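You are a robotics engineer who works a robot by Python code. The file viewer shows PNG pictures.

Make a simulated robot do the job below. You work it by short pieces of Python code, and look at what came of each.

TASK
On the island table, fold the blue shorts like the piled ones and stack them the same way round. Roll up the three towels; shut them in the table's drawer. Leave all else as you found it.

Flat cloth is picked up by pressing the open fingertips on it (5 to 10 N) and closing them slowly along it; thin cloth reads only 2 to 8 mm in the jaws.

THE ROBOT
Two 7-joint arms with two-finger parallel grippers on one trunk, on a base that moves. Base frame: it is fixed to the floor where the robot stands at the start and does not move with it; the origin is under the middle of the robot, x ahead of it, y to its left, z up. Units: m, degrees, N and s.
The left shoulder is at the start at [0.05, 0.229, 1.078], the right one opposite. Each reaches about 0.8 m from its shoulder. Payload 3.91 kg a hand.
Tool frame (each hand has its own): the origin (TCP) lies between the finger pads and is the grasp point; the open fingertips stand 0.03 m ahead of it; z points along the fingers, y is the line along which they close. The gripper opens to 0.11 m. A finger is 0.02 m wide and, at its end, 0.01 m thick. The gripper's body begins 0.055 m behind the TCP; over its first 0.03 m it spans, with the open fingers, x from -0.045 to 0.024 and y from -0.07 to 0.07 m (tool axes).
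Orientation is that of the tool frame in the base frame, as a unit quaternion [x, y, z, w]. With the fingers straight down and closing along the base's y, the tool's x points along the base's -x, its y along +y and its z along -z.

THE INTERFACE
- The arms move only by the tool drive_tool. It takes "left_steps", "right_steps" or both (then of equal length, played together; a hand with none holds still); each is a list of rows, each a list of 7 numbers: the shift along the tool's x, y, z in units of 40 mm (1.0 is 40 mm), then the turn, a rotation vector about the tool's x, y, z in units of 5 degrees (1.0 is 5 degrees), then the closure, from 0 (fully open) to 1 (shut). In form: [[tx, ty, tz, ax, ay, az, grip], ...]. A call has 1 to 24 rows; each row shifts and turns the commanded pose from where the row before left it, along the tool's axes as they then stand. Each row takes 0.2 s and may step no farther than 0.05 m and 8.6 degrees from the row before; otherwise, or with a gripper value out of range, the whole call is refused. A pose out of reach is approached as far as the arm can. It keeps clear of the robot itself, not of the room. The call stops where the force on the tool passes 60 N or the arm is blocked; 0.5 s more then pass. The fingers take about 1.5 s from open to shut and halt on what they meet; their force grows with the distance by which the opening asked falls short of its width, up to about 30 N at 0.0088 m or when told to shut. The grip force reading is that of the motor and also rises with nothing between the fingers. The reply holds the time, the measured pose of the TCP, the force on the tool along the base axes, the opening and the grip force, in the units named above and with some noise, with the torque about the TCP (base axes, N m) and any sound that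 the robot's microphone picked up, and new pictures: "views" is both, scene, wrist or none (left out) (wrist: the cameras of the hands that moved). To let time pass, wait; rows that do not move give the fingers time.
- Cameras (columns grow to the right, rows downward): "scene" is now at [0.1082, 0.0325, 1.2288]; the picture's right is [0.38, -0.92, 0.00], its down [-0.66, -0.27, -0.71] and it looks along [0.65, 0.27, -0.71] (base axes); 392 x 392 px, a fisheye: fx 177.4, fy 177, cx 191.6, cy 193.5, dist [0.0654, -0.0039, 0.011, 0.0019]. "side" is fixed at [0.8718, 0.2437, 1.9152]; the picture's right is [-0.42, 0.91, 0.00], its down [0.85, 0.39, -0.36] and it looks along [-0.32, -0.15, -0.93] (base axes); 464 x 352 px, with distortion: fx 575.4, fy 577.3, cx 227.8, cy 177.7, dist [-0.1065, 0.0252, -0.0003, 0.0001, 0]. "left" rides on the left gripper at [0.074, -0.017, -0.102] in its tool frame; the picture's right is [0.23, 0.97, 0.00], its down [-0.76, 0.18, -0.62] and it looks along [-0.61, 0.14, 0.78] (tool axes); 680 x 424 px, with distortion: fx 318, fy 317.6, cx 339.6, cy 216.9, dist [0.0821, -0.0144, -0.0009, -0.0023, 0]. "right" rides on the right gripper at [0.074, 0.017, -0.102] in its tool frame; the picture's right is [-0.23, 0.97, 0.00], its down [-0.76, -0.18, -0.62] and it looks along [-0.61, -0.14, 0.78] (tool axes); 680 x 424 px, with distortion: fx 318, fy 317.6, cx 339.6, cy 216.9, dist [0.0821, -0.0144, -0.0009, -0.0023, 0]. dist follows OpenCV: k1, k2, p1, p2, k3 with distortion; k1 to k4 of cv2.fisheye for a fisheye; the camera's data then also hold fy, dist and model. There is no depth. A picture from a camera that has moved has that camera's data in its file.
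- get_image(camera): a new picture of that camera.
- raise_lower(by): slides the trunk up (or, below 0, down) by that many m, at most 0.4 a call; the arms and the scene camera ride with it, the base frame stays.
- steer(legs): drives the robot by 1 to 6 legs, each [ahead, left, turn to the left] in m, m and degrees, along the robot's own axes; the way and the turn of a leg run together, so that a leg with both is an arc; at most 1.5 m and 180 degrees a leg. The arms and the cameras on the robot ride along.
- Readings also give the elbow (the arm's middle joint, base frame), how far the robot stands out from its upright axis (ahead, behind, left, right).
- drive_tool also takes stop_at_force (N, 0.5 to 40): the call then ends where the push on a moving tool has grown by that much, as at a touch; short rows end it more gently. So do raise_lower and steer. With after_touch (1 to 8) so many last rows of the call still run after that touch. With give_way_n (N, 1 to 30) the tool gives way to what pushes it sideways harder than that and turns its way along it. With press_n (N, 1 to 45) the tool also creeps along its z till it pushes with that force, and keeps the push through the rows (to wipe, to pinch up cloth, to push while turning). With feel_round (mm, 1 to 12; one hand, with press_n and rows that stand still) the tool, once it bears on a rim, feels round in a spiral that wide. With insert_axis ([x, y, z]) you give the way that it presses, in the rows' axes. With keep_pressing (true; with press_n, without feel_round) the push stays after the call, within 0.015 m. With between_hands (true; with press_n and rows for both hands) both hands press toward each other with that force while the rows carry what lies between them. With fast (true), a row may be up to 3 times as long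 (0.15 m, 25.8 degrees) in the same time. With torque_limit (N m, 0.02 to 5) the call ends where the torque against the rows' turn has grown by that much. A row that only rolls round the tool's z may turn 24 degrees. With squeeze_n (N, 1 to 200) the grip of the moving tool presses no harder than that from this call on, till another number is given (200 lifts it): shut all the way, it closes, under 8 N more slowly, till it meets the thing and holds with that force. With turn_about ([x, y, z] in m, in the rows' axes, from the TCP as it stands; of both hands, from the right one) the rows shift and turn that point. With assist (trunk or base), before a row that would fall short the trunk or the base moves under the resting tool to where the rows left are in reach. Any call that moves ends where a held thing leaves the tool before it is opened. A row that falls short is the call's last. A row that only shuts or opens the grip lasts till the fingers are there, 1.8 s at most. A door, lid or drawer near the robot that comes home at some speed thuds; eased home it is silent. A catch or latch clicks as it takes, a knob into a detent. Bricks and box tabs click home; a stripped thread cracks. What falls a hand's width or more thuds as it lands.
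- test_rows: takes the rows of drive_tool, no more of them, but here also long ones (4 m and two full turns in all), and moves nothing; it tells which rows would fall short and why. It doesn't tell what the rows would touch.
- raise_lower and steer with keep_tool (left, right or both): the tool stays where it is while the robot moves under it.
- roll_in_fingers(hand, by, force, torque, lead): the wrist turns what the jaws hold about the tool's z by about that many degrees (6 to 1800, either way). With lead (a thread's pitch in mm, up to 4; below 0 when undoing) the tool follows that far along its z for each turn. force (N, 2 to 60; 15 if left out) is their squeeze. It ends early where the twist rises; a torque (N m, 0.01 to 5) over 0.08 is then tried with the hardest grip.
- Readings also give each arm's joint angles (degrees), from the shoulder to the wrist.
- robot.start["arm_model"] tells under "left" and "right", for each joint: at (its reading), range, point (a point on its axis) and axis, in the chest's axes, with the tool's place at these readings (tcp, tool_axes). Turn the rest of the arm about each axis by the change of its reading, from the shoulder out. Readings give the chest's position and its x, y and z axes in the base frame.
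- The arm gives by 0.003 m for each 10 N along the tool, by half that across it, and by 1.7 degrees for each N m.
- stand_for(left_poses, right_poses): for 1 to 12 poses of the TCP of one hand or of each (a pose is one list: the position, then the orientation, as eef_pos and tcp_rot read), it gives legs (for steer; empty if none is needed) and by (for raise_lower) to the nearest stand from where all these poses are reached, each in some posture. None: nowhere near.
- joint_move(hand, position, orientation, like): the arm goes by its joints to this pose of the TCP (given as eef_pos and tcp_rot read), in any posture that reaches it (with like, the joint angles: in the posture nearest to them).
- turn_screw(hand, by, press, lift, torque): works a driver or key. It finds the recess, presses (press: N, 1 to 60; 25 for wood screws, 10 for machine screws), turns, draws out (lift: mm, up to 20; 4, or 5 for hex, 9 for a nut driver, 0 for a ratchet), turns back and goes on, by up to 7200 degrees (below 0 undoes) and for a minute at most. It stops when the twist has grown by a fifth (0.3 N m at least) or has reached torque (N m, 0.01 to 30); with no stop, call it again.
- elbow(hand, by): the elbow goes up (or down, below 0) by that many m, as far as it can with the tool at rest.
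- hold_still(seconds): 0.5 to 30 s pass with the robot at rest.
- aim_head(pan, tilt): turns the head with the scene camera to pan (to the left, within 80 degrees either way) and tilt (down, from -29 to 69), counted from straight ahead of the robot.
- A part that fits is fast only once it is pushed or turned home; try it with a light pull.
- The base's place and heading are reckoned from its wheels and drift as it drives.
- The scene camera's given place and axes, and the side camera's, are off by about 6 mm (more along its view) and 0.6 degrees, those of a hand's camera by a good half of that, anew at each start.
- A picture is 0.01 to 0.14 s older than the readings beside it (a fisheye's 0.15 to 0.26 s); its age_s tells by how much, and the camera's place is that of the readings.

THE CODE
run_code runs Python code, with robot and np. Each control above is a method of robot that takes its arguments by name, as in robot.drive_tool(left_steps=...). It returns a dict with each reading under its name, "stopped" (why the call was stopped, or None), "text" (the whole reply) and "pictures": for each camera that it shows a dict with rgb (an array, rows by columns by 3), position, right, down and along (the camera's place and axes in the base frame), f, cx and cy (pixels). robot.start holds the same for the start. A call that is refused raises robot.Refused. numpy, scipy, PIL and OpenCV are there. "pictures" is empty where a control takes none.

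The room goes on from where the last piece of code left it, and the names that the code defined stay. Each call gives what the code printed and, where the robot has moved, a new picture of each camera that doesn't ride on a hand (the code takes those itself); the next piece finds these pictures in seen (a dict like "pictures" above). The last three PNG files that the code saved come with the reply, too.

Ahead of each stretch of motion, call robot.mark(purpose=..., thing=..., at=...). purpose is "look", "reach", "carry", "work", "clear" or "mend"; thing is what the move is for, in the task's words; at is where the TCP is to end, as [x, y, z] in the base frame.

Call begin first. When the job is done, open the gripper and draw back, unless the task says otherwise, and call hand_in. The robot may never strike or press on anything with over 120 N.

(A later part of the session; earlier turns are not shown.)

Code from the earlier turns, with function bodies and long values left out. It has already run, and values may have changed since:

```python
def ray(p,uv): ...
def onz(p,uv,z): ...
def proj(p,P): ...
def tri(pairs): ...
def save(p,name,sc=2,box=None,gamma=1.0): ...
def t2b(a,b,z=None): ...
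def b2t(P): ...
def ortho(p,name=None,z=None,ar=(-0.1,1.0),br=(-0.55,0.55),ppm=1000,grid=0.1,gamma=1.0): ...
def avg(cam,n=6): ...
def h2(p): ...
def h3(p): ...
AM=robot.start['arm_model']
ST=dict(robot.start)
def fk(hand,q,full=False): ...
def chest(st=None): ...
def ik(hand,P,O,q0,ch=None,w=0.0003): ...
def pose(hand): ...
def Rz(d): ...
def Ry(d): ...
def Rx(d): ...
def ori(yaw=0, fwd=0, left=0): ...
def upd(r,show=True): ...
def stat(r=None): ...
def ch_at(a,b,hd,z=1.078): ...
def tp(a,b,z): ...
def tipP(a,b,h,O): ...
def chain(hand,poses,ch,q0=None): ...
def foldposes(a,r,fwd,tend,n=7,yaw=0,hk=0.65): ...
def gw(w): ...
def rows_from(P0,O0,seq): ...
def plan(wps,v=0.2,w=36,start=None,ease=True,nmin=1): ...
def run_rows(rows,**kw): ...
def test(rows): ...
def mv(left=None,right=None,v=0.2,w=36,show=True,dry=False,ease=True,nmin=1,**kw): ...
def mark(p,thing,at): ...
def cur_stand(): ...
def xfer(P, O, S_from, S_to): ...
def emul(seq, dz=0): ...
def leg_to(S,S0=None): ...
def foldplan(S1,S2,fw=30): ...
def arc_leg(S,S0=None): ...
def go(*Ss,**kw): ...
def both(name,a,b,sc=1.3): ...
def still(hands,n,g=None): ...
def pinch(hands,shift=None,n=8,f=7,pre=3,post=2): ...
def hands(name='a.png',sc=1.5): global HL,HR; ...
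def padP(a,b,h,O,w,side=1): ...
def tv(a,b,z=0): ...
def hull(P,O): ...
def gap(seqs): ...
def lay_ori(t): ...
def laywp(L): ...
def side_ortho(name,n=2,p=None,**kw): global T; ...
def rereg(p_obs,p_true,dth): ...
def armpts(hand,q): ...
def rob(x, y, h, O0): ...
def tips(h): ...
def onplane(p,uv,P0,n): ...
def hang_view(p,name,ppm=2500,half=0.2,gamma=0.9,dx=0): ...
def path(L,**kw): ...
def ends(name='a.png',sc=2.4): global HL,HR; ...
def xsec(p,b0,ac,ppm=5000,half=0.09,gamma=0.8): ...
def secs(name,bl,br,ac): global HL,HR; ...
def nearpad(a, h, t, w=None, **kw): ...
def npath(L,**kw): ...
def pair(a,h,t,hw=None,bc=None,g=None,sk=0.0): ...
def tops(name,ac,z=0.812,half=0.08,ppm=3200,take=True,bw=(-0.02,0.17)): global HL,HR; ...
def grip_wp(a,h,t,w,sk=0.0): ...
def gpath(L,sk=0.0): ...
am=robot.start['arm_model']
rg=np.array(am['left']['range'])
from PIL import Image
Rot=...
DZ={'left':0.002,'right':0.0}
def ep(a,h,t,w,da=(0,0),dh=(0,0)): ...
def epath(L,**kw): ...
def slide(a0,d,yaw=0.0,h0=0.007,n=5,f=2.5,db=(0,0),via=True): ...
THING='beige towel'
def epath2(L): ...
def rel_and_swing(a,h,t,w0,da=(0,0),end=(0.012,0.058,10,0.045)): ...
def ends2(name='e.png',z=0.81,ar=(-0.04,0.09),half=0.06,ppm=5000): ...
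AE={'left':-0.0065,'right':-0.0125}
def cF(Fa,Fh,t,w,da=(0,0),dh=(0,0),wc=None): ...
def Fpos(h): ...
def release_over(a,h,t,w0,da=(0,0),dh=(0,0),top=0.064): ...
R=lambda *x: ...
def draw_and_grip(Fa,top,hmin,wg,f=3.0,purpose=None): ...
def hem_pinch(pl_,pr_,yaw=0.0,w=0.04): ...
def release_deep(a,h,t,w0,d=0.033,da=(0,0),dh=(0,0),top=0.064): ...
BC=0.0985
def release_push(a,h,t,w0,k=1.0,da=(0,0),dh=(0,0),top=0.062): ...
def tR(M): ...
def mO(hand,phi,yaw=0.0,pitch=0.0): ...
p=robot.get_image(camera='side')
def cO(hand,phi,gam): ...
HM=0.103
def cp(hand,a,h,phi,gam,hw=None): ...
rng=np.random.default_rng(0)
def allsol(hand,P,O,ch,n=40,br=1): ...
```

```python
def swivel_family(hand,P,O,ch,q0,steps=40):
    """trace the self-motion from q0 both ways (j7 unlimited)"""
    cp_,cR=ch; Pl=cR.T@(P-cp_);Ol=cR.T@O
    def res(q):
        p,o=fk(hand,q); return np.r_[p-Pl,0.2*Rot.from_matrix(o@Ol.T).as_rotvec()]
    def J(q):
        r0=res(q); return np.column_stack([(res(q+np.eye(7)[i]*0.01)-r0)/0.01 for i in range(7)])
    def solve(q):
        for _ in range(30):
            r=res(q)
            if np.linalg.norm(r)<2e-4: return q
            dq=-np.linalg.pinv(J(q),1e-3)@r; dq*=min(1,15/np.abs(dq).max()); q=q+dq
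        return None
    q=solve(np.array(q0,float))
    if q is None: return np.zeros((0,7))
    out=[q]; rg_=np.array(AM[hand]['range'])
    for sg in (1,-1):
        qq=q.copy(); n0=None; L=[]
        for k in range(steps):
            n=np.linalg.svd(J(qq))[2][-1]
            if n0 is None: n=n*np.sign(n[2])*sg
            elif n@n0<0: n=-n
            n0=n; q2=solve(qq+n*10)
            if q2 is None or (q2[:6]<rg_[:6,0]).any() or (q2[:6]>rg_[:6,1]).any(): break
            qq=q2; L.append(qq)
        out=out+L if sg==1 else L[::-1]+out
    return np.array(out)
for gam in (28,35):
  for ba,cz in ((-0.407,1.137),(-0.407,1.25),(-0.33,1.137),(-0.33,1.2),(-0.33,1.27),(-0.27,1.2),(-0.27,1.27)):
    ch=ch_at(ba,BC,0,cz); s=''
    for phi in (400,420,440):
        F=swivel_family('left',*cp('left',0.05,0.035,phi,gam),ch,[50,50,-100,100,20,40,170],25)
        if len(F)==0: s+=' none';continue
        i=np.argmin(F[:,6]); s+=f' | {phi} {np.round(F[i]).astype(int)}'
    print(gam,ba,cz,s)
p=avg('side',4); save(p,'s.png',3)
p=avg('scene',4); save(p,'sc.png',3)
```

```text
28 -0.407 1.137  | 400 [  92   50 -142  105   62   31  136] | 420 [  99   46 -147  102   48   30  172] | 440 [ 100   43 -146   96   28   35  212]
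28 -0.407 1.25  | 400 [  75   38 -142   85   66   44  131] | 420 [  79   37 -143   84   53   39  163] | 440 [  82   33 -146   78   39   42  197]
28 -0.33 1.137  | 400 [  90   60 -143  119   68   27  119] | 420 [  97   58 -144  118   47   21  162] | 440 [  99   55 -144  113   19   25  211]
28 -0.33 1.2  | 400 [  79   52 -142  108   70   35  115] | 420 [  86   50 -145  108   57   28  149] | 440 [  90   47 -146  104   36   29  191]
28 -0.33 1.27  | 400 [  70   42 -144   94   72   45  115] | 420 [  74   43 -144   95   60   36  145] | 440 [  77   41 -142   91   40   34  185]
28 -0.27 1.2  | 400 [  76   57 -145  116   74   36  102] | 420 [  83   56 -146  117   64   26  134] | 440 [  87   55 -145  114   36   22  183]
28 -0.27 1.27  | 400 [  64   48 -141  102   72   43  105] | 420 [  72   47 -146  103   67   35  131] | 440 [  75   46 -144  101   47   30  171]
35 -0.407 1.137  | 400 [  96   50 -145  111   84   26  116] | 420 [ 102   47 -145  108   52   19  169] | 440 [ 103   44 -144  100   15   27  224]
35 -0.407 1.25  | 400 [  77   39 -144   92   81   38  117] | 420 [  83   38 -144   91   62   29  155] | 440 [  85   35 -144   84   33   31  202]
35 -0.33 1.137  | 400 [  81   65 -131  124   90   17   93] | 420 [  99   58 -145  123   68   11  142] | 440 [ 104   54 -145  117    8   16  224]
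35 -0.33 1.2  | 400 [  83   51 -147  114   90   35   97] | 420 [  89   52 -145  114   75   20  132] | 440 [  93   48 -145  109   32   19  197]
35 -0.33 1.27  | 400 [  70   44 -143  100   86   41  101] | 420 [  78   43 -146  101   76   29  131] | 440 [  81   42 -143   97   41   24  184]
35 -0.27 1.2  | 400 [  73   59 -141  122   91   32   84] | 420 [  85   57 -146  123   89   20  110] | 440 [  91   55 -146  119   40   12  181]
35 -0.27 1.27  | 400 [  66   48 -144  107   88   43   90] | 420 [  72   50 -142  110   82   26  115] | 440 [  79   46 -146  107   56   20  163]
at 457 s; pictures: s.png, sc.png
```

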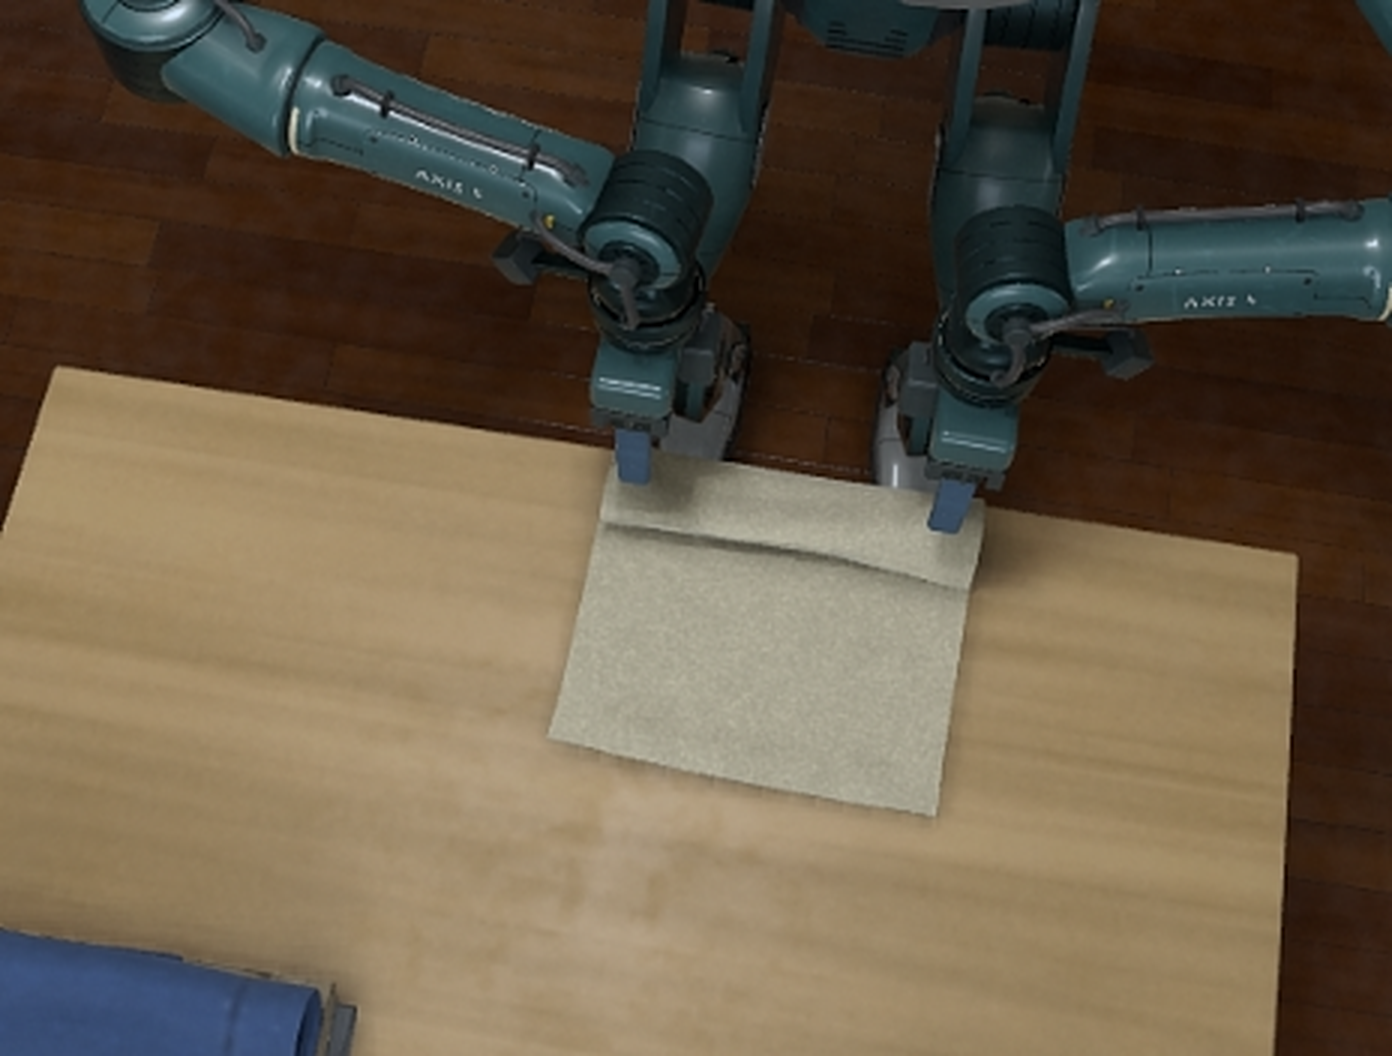

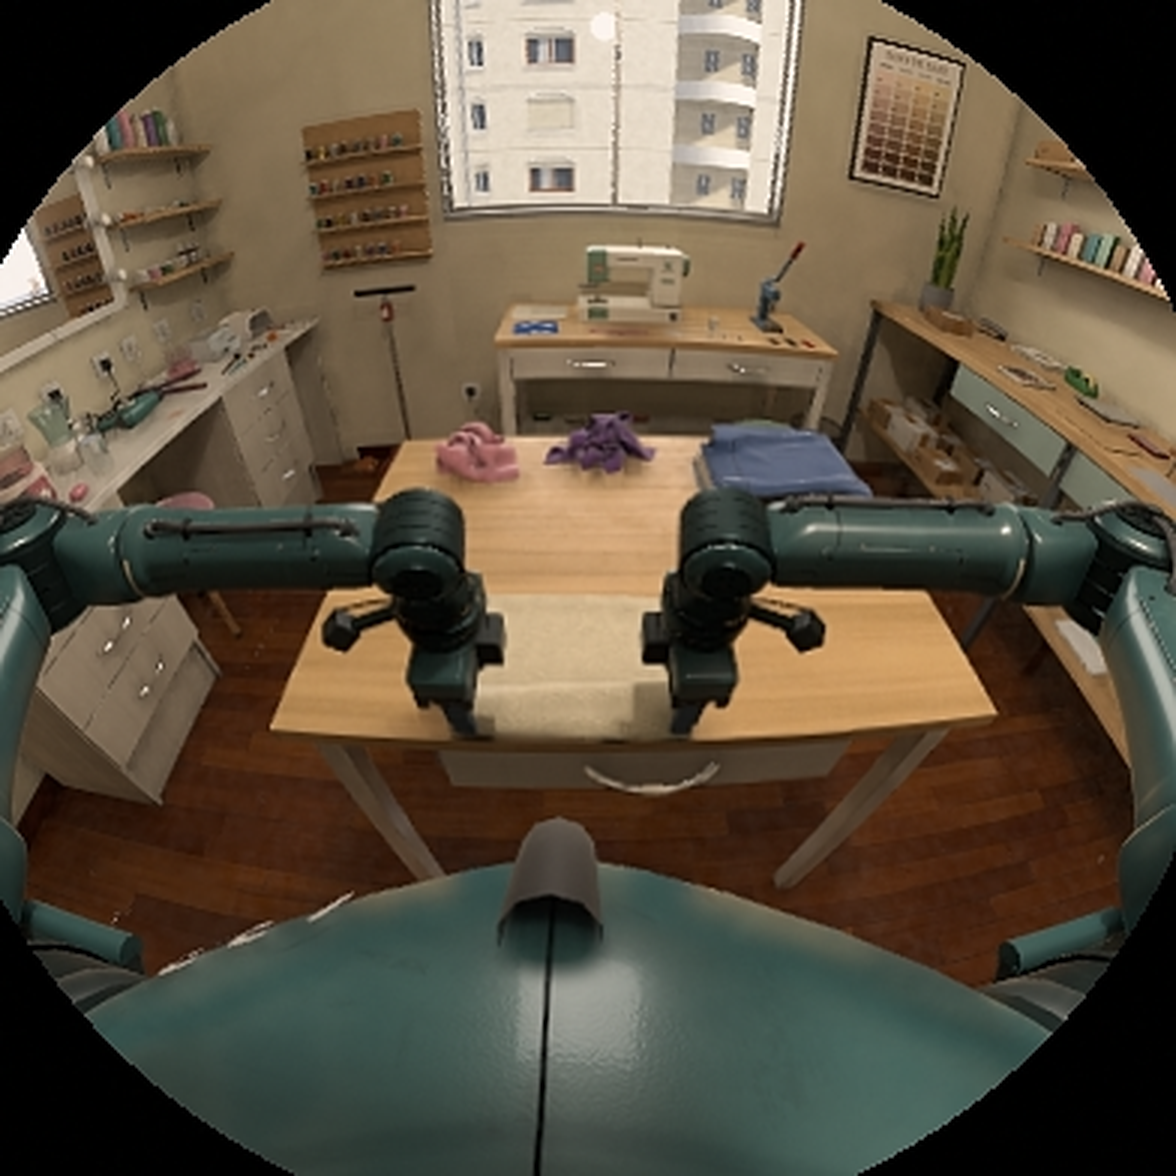

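```python
ims=[]
for hd,s in (('left',1),('right',-1)):
    p=avg(hd,3); bc=BC+s*0.09
    ortho(p,'_t.png',z=0.802,ar=(-0.04,0.26),br=(bc-0.08,bc+0.08),ppm=3500,grid=0.02)
    ims.append(np.array(Image.open('_t.png').convert('RGB')))
import os; os.remove('_t.png')
Image.fromarray(np.hstack(ims)).save('e.png')
hands('a.png',1.2)
```

```text
at 457 s; pictures: e.png, a.png
```

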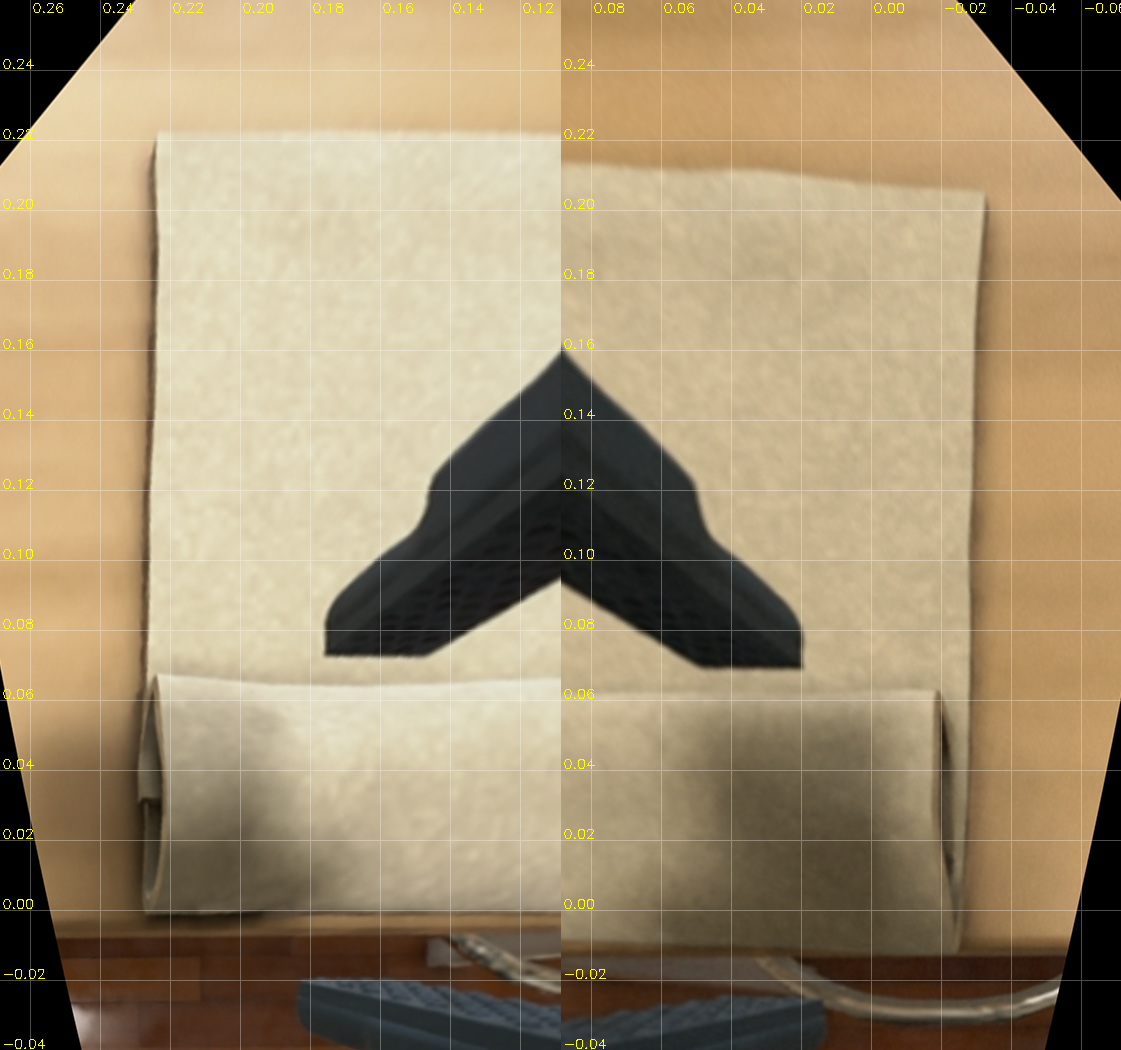

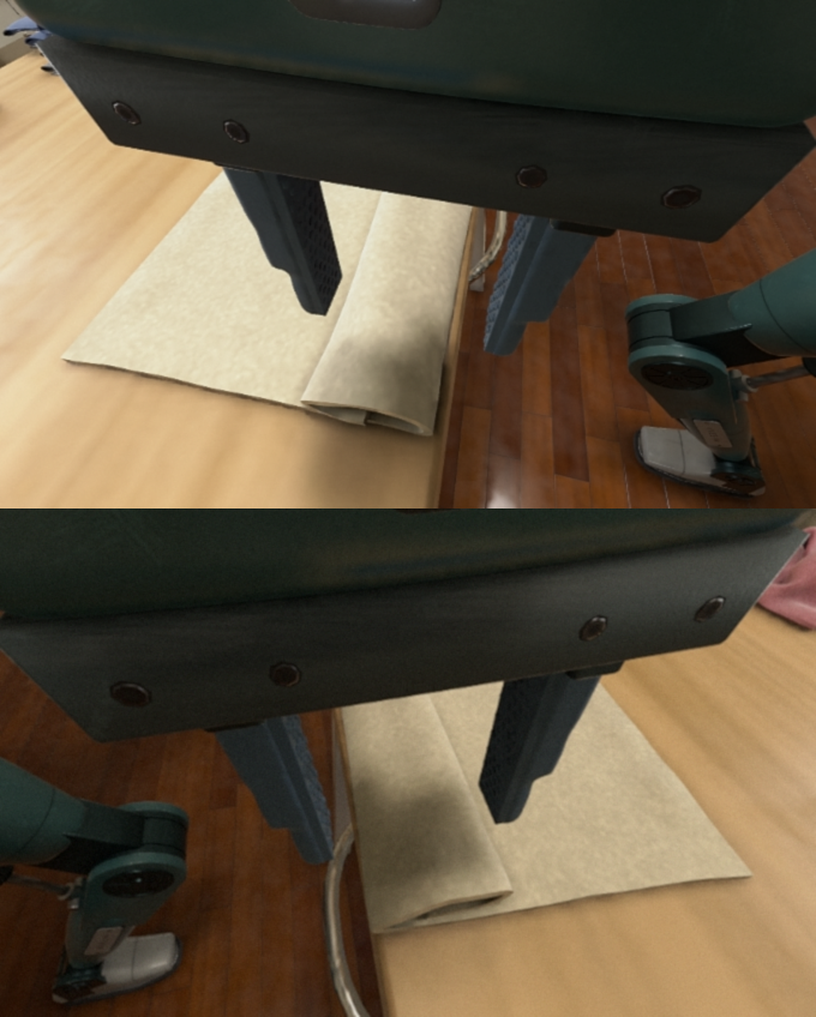

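```python
ok=hem_pinch((0.187,0.200),(0.172,-0.007))
print(ok)
hands('a.png',1.2)
```

```text
l tab [0.1868 0.1997 0.8365] z [ 0.0048  0.0035 -1.    ] F [-0.2, -1.6, 5.6] w 0.0067 gf 4.1 q [ 80  11 -94  50  86 -79 -51]
r tab [ 0.1723 -0.0059  0.8307] z [ 0.0009  0.0056 -1.    ] F [-1.0, -0.8, 7.7] w 0.0045 gf 29.9 q [ 80  15 -94  57  86 -78 -47]
base [-0.4067  0.0971] 0.0 chest z 1.1372 t 468.7
  > left_mean force: [-0.53, -1.26, 6.58]
  > right_mean force: [-0.31, -0.37, 6.53]
  > left joints allow a turn about the tool's z of: [120.0, -220.0]
  > right joints allow a turn about the tool's z of: [220.0, -120.0]
True
at 469 s; pictures: scene, side, a.png
```

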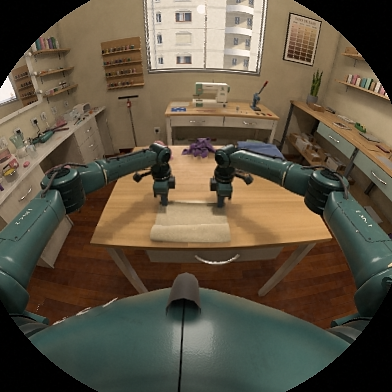

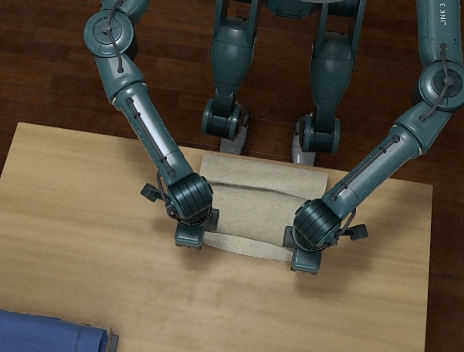

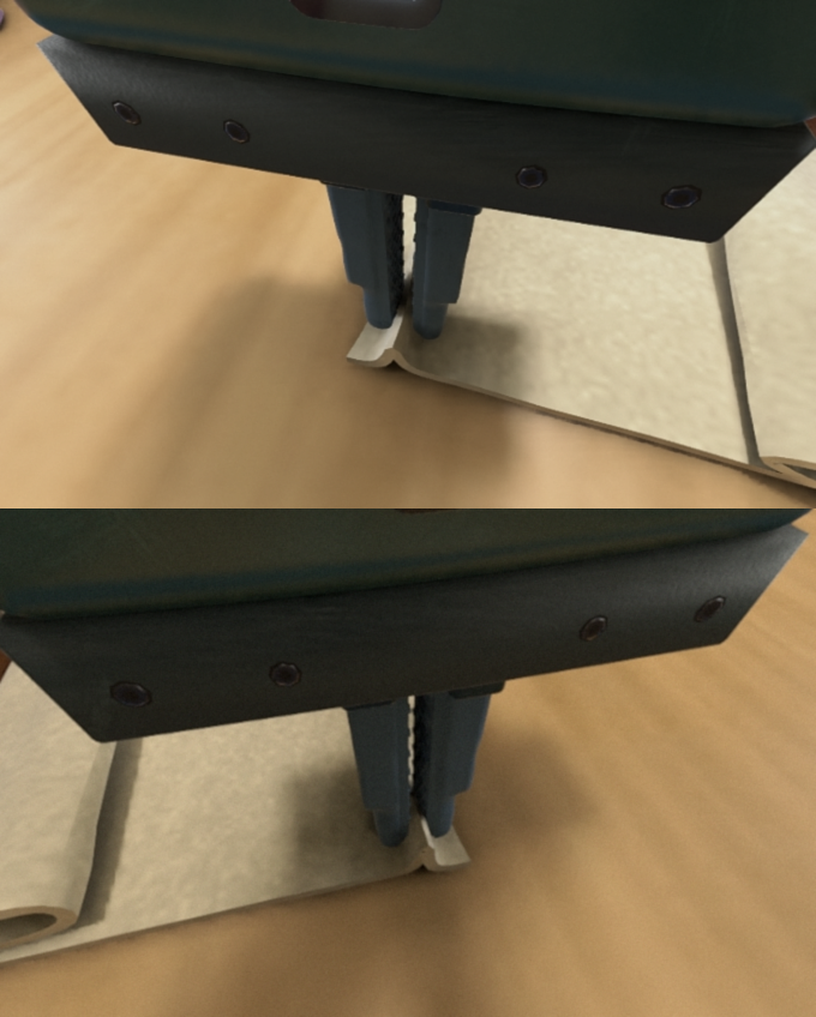

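```python
LIFT=[(0.195,0.05,3,0),(0.22,0.16,12,0),(0.255,0.26,24,0),(0.27,0.30,29,0)]
pp=epath2(LIFT)
r=mv(**pp,dry=True)
if 'every row' in r['text']:
    mark('work',THING,pp['left'][-1][0])
    mv(**pp,v=0.15)
    hands('a.png',1.2)
    save(avg('scene',2),'sc.png',4,box=(110,90,280,260))
```

```text
9 rows: every row is in reach
l tab [0.2511 0.1981 1.1237] z [ 0.4774  0.0003 -0.8787] F [0.8, -1.0, 0.1] w 0.0038 gf 29.7 q [105  15 -88  57  80 -82 -47]
r tab [0.2426 0.0015 1.1221] z [ 0.485   0.0006 -0.8745] F [-1.6, 0.9, -0.8] w 0.0042 gf 29.6 q [105  16 -86  62  78 -83 -45]
base [-0.4067  0.0972] 0.0 chest z 1.1377 t 471.6
  > left joints allow a turn about the tool's z of: [120.0, -220.0]
  > right joints allow a turn about the tool's z of: [220.0, -120.0]
  err left 5.1 mm 0.5 deg
  err right 4.6 mm 0.3 deg
at 472 s; pictures: scene, side, a.png, sc.png
```

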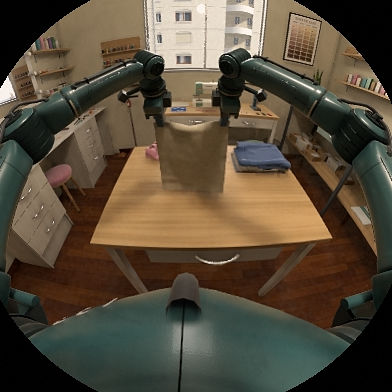

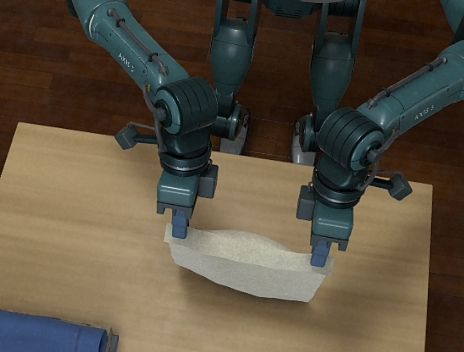

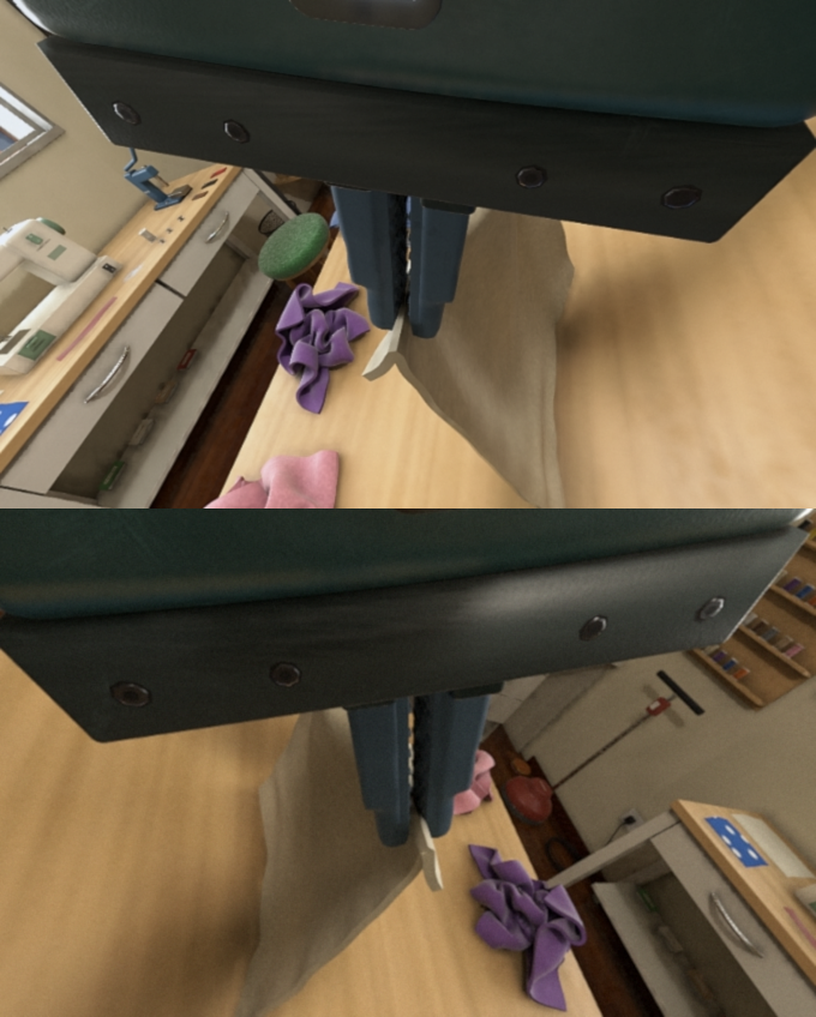

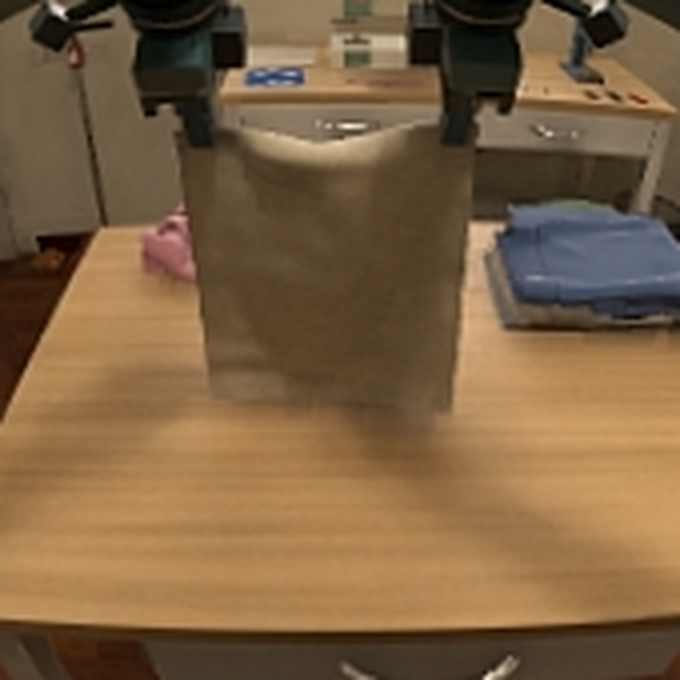

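```python
HWt=0.102
LAY=[(0.245,0.297,27,0),(0.215,0.262,22,0),(0.16,0.195,14,0),(0.085,0.112,-4,0),(0.020,0.051,-30,0),(0.003,0.036,-45,0)]
LAY2=[(0.016,0.029,-51,0),(0.028,0.0225,-50,0),(0.037,0.018,-47,0)]
pp=epath2(LAY+LAY2)
r=mv(**pp,dry=True)
if 'every row' in r['text']:
    mark('work',THING,pp['left'][-1][0])
    mv(**epath2(LAY),v=0.14,show=False)
    mv(**epath2(LAY2),v=0.05)
    hands('a.png',1.2)
    side_ortho('so.png',3,ar=(-0.08,0.32),br=(-0.12,0.32),ppm=2000,grid=0.02)
```

```text
15 rows: every row is in reach
l tab [0.0522 0.2005 0.8416] z [-0.7302  0.0071 -0.6832] F [-1.3, -1.3, 1.4] w 0.0038 gf 29.9 q [  77    7 -100   40  116 -112  -54]
r tab [ 0.0465 -0.0033  0.8385] z [-0.7322  0.0014 -0.6811] F [1.6, -2.1, 0.9] w 0.0042 gf 30.2 q [  76    8  -99   43  116 -111  -53]
base [-0.4067  0.0972] 0.0 chest z 1.1366 t 478.7
  > left joints allow a turn about the tool's z of: [120.0, -240.0]
  > right joints allow a turn about the tool's z of: [230.0, -120.0]
  err left 1.2 mm 0.5 deg
  err right 0.2 mm 0.1 deg
at 479 s; pictures: scene, side, a.png, so.png
```

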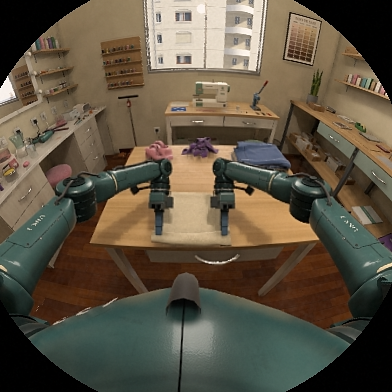

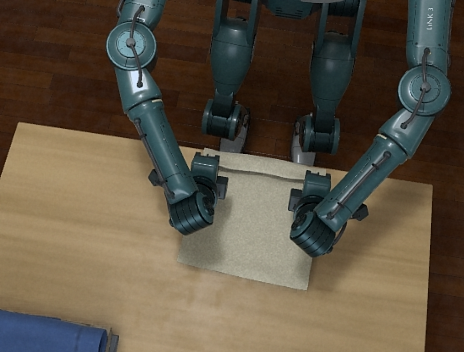

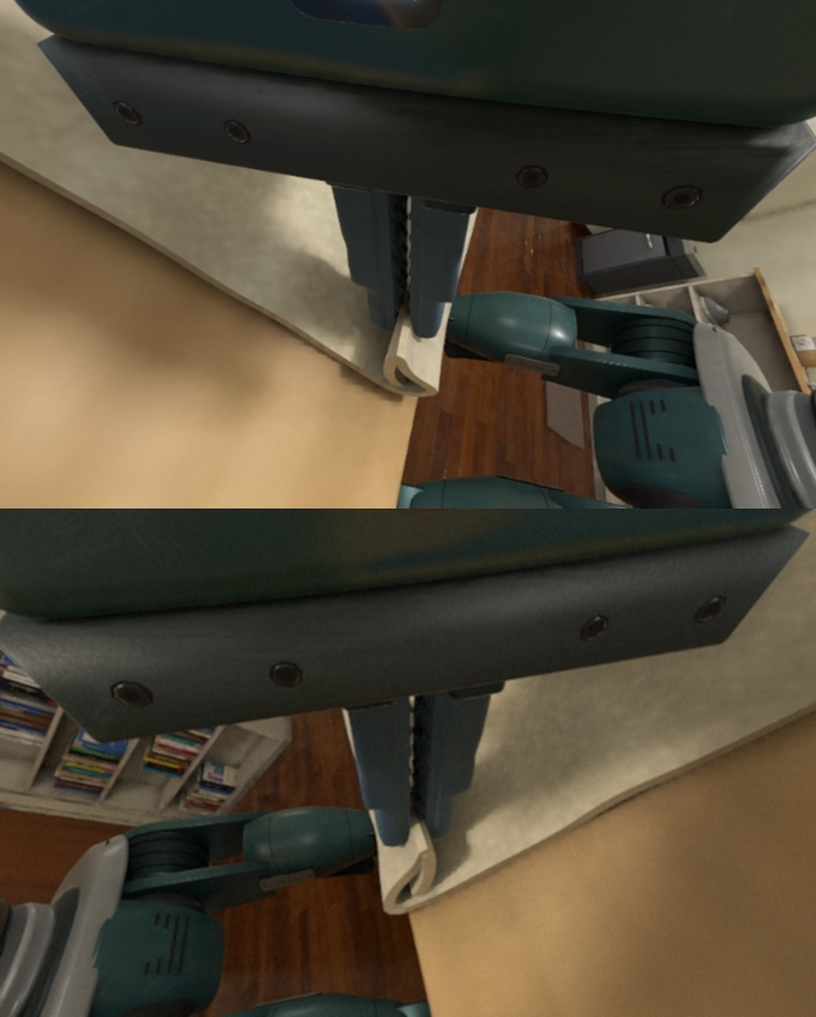

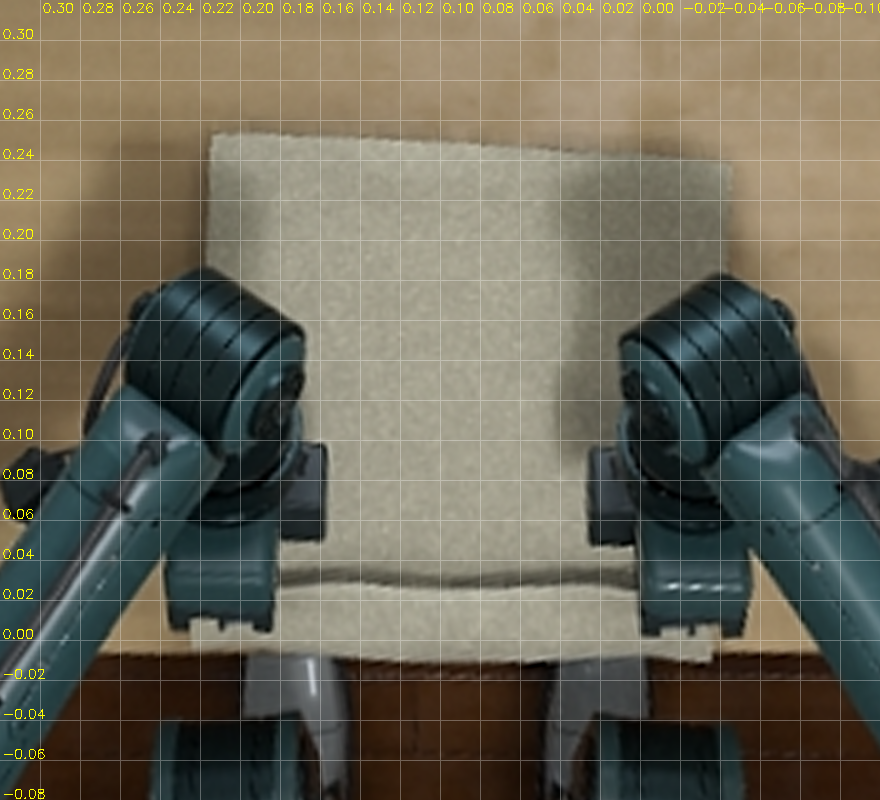

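```python
Image.fromarray(np.hstack([np.array(Image.fromarray(HL['rgb'][::-1,::-1]).crop((280,220,420,350)).resize((700,650),Image.LANCZOS)),np.array(Image.fromarray(HR['rgb'][::-1,::-1]).crop((270,225,410,355)).resize((700,650),Image.LANCZOS))])).save('z.png')
mark('clear',THING,ep(0.015,0.056,8,0.06)[0][0])
run_rows(still(['left','right'],1,gw(0.013)))
mv(**epath2([(0.048,0.032,-44,0.013),(0.042,0.05,-22,0.03),(0.015,0.056,8,0.06)]),v=0.1,w=42)
hands('a.png',1.2)
ends2('e.png')
```

```text
l tab [0.0042 0.2004 0.8876] z [ 0.1369 -0.0009 -0.9906] F [0.5, -0.8, -0.2] w 0.0605 gf 0.1 q [  92   34 -105  115   78  -76   -7]
r tab [-0.0023 -0.0036  0.8849] z [ 0.1483 -0.0002 -0.9889] F [-0.4, 0.4, -0.5] w 0.0598 gf 0.1 q [  91   35 -104  116   76  -77   -6]
base [-0.4067  0.0972] 0.0 chest z 1.1381 t 486.3
  > left joints allow a turn about the tool's z of: [160.0, -180.0]
  > right joints allow a turn about the tool's z of: [180.0, -160.0]
  err left 0.2 mm 0.4 deg
  err right 1.0 mm 0.5 deg
at 486 s; pictures: scene, side, z.png, a.png, e.png
```

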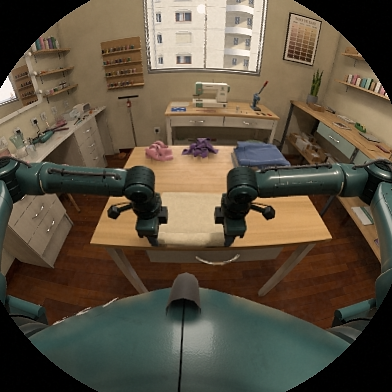

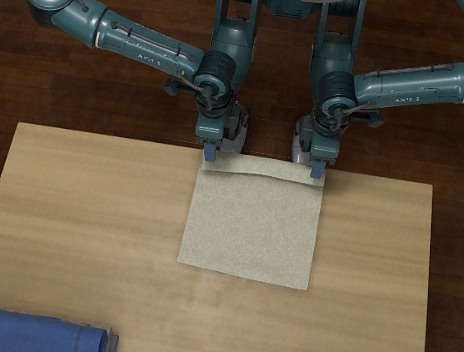

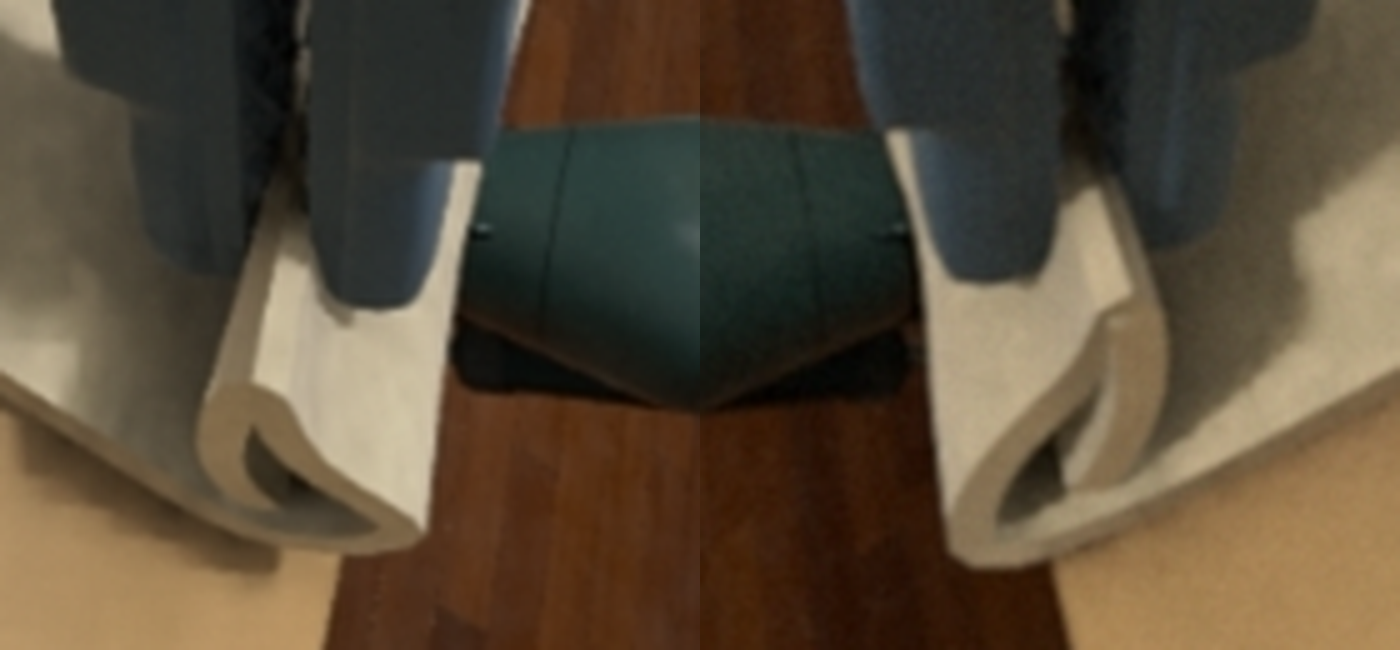

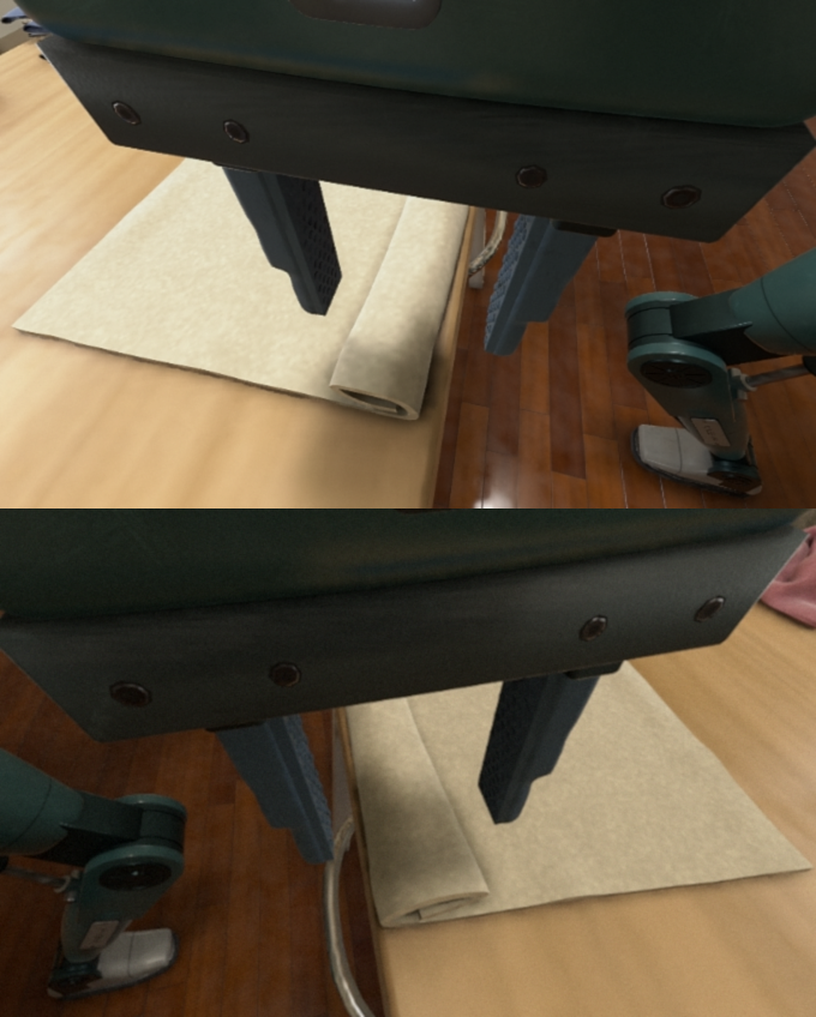

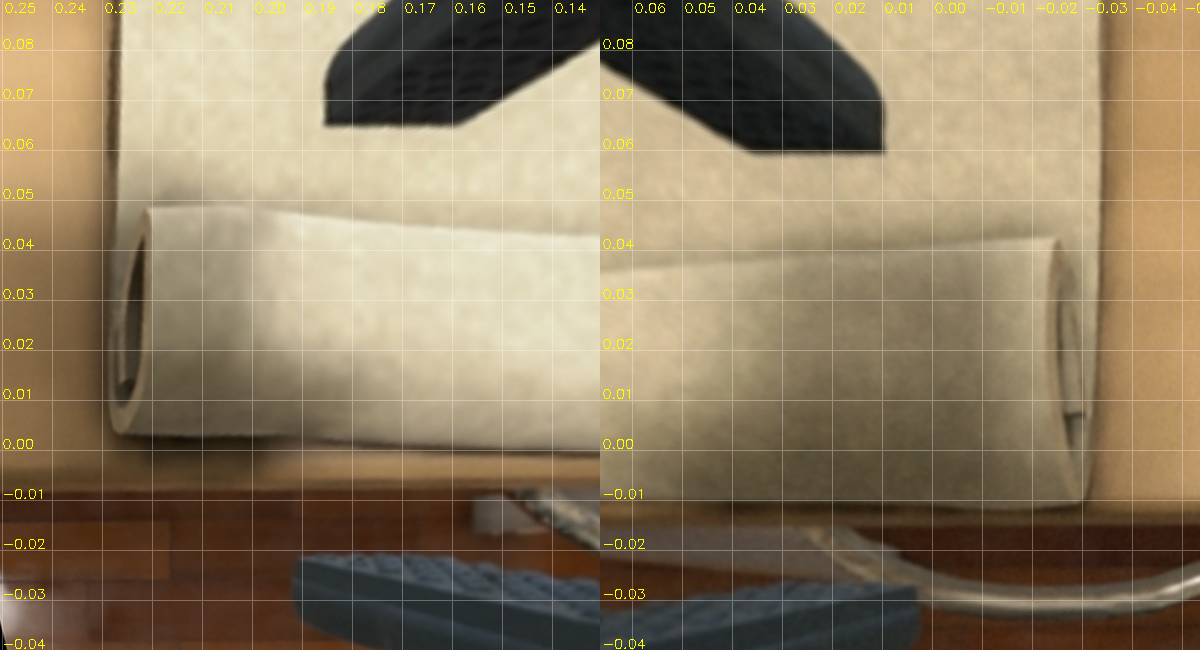

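```python
GAM=35.
def boxpts(x0,x1,y0,y1,z0,z1,n=6):
    g=np.stack(np.meshgrid(np.linspace(x0,x1,n),np.linspace(y0,y1,3*n),np.linspace(z0,z1,n),indexing='ij'),-1).reshape(-1,3); return g
def handparts(hand,w):
    s=1 if hand=='left' else -1
    fy=lambda sg:np.vstack([boxpts(-0.01,0.01,sg*w/2,sg*(w/2+0.01),0.012,0.03),boxpts(-0.011,0.011,sg*w/2,sg*(w/2+0.019),-0.055,0.012)])
    return dict(up=fy(-s),low=fy(s),body=boxpts(-0.045,0.024,-0.07,0.07,-0.085,-0.055),
      back=boxpts(-0.05,0.04,-0.045,0.045,-0.24,-0.085),cam=boxpts(0.05,0.098,-0.04,0.04,-0.125,-0.08))
def clear(hand,P,O,w):
    out={}
    for k,v in handparts(hand,w).items():
        Q=b2t(P+v@O.T); a=Q[:,0]-AE[hand]; h=Q[:,2]-0.8-DZ[hand]
        d=np.where((a<0)&(h>0),np.hypot(a,h),np.maximum(-a,h)); out[k]=round(float(d.min()),4)
    return out
BE={'left':0.227,'right':-0.031}
def fP(hand,Fa,Fh,phi,w,dep=0.018,gam=None,wc=None):
    """pose from the upper finger's inner front tip corner"""
    s=1 if hand=='left' else -1
    O=cO(hand,phi,GAM if gam is None else gam)
    F=tp(AE[hand]+Fa,BE[hand]-s*dep,0.8+DZ[hand]+Fh)
    P=F-O@np.array([-0.01,-s*w/2,0.03])
    wc=w if wc is None else wc
    return P,O,(1.0 if wc==0 else gw(wc))
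def Fnow(hand):
    s=1 if hand=='left' else -1
    P,O=pose(hand); F=b2t(P+O@np.array([-0.01,-s*ST[hand+'_grip_width']/2,0.03]))
    return np.array([F[0]-AE[hand],s*(BE[hand]-F[1]),F[2]-0.8-DZ[hand]])
ch=chest()
for Fa,Fh,phi,w in ((0.02,0.06,48,0.07),(0.0375,0.03,48,0.07),(0.0375,0.011,48,0.07),(0.004,0.011,42,0.06),(0.002,0.012,34,0.03),(0.001,0.013,28,0.011)):
    P,O,g=fP('left',Fa,Fh,phi,w)
    F=swivel_family('left',P,O,ch,[-15,25,0,110,-85,60,-140],25)
    ok=F[F[:,6]>-172]
    print(Fa,Fh,phi,clear('left',P,O,w),len(ok),np.round(ok[0]).astype(int),np.round(ok[-1]).astype(int))
```

```text
0.02 0.06 48 {'up': 0.06, 'low': 0.0346, 'body': 0.0513, 'back': 0.0644, 'cam': 0.1435} 34 [  67   69 -108  123    3    3 -172] [   1  -23   27  123 -132  109 -123]
0.0375 0.03 48 {'up': 0.03, 'low': 0.0145, 'body': 0.0173, 'back': 0.0304, 'cam': 0.1095} 31 [  60   65 -102  115    0    5 -171] [   2  -23   29  115 -134  106 -128]
0.0375 0.011 48 {'up': 0.011, 'low': 0.0145, 'body': 0.005, 'back': 0.0165, 'cam': 0.0953} 29 [  53   63  -96  112   -7    6 -167] [   2  -23   30  112 -135  104 -132]
0.004 0.011 42 {'up': 0.011, 'low': 0.0361, 'body': 0.0245, 'back': 0.0376, 'cam': 0.1166} 26 [  32   66  -78  117  -17    5 -170] [  -7  -20   26  117 -126   99 -136]
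0.002 0.012 34 {'up': 0.012, 'low': 0.0148, 'body': 0.0251, 'back': 0.0383, 'cam': 0.1173} 23 [  19   64  -62  117  -27    6 -170] [  -7  -22   28  117 -124   97 -144]
0.001 0.013 28 {'up': 0.013, 'low': 0.0052, 'body': 0.0254, 'back': 0.0384, 'cam': 0.1175} 20 [   9   61  -52  116  -34    8 -171] [  -9  -19   25  116 -119   92 -147]
at 486 s; pictures: none, as the robot has not moved
```

```python
cp_,cR=chest()
def jpath(hand,q0,q1,w=0.065,n=11):
    for k in np.linspace(0,1,n):
        q=q0+(q1-q0)*k; p,o=fk(hand,q); P=cp_+cR@p; O=cR@o
        tip=b2t(P+0.03*O[:,2]); print(round(k,1),np.round(tip-[0,BC,0.8],3),min(clear(hand,P,O,w).values()))
PRE={h:fP(h,0.01,0.085,48,0.07,dep=-0.01) for h in ('left','right')}
F=swivel_family('left',*PRE['left'][:2],ch,[-15,25,0,110,-85,60,-140],25)
print(np.round(F[F[:,6]>-172][::3]).astype(int))
q0=np.array(ST['left_joint angles'])
q1=F[np.argmin(np.abs(F[:,5]-45)+1000*(F[:,6]<-172))]; print(q1)
jpath('left',q0,q1)
```

```text
[[  83   75 -122  126    5    7 -172]
 [  75   76 -113  126  -15    7 -153]
 [  65   77 -102  126  -34    8 -135]
 [  52   77  -87  126  -50   10 -120]
 [  35   76  -69  126  -63   14 -109]
 [  18   73  -49  126  -73   19 -102]
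 [   1   66  -29  126  -82   28  -97]
 [  -9   53  -12  126  -90   43  -95]
 [ -11   35    0  126  -98   61  -97]
 [ -10   16    9  126 -106   80 -101]
 [  -5   -2   19  126 -115   98 -108]
 [   3  -18   30  126 -126  114 -117]]
[ -8.5355  52.6703 -12.1112 126.093  -90.303   42.6083 -94.8702]
0.0 [0.008 0.102 0.058] 0.0547
0.1 [0.046 0.04  0.069] 0.0483
0.2 [ 0.078 -0.002  0.105] 0.0715
0.3 [ 0.1   -0.018  0.153] 0.1107
0.4 [ 0.107 -0.013  0.2  ] 0.1378
0.5 [0.098 0.005 0.235] 0.1424
0.6 [0.077 0.026 0.249] 0.1428
0.7 [0.048 0.043 0.237] 0.1296
0.8 [0.02 0.06 0.2 ] 0.1338
0.9 [-0.005  0.086  0.14 ] 0.1042
1.0 [-0.028  0.133  0.07 ] 0.0566
at 486 s; pictures: none, as the robot has not moved
```

```python
for h in ('left','right'):
    P,O,g=PRE[h]
    mark('reach',THING,P)
    r=robot.joint_move(hand=h,position=[float(x) for x in P],orientation=[float(x) for x in Rot.from_matrix(O).as_quat()],like=[-10,45,-6,126,-94,50,-96])
    upd(r)
    print(r['text'][:200] if r.get('stopped') else '')
hands('a.png',1.2)
```

```text
l tab [-0.0398  0.2562  0.8826] z [ 0.3821 -0.8192 -0.4277] F [-0.1, -2.4, -0.8] w 0.0605 gf 0.0 q [-10  46  -7 126 -93  50 -95]
r tab [-0.0022 -0.0037  0.885 ] z [ 0.1468 -0.0012 -0.9892] F [-0.6, 0.1, -0.2] w 0.0598 gf 0.0 q [  91   35 -104  116   76  -77   -6]
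base [-0.4067  0.0972] 0.0 chest z 1.1382 t 490.6

l tab [-0.0398  0.2559  0.8824] z [ 0.3806 -0.8199 -0.4277] F [0.0, -2.2, -0.8] w 0.0605 gf 0.1 q [-10  46  -7 126 -93  50 -95]
r tab [-0.0457 -0.0598  0.8796] z [ 0.3843  0.8189 -0.4262] F [-0.9, -0.1, -1.0] w 0.0598 gf 0.1 q [-12  46  -6 127 -93  49 -96]
base [-0.4067  0.0972] 0.0 chest z 1.1383 t 495.1
at 495 s; pictures: scene, side, a.png
```

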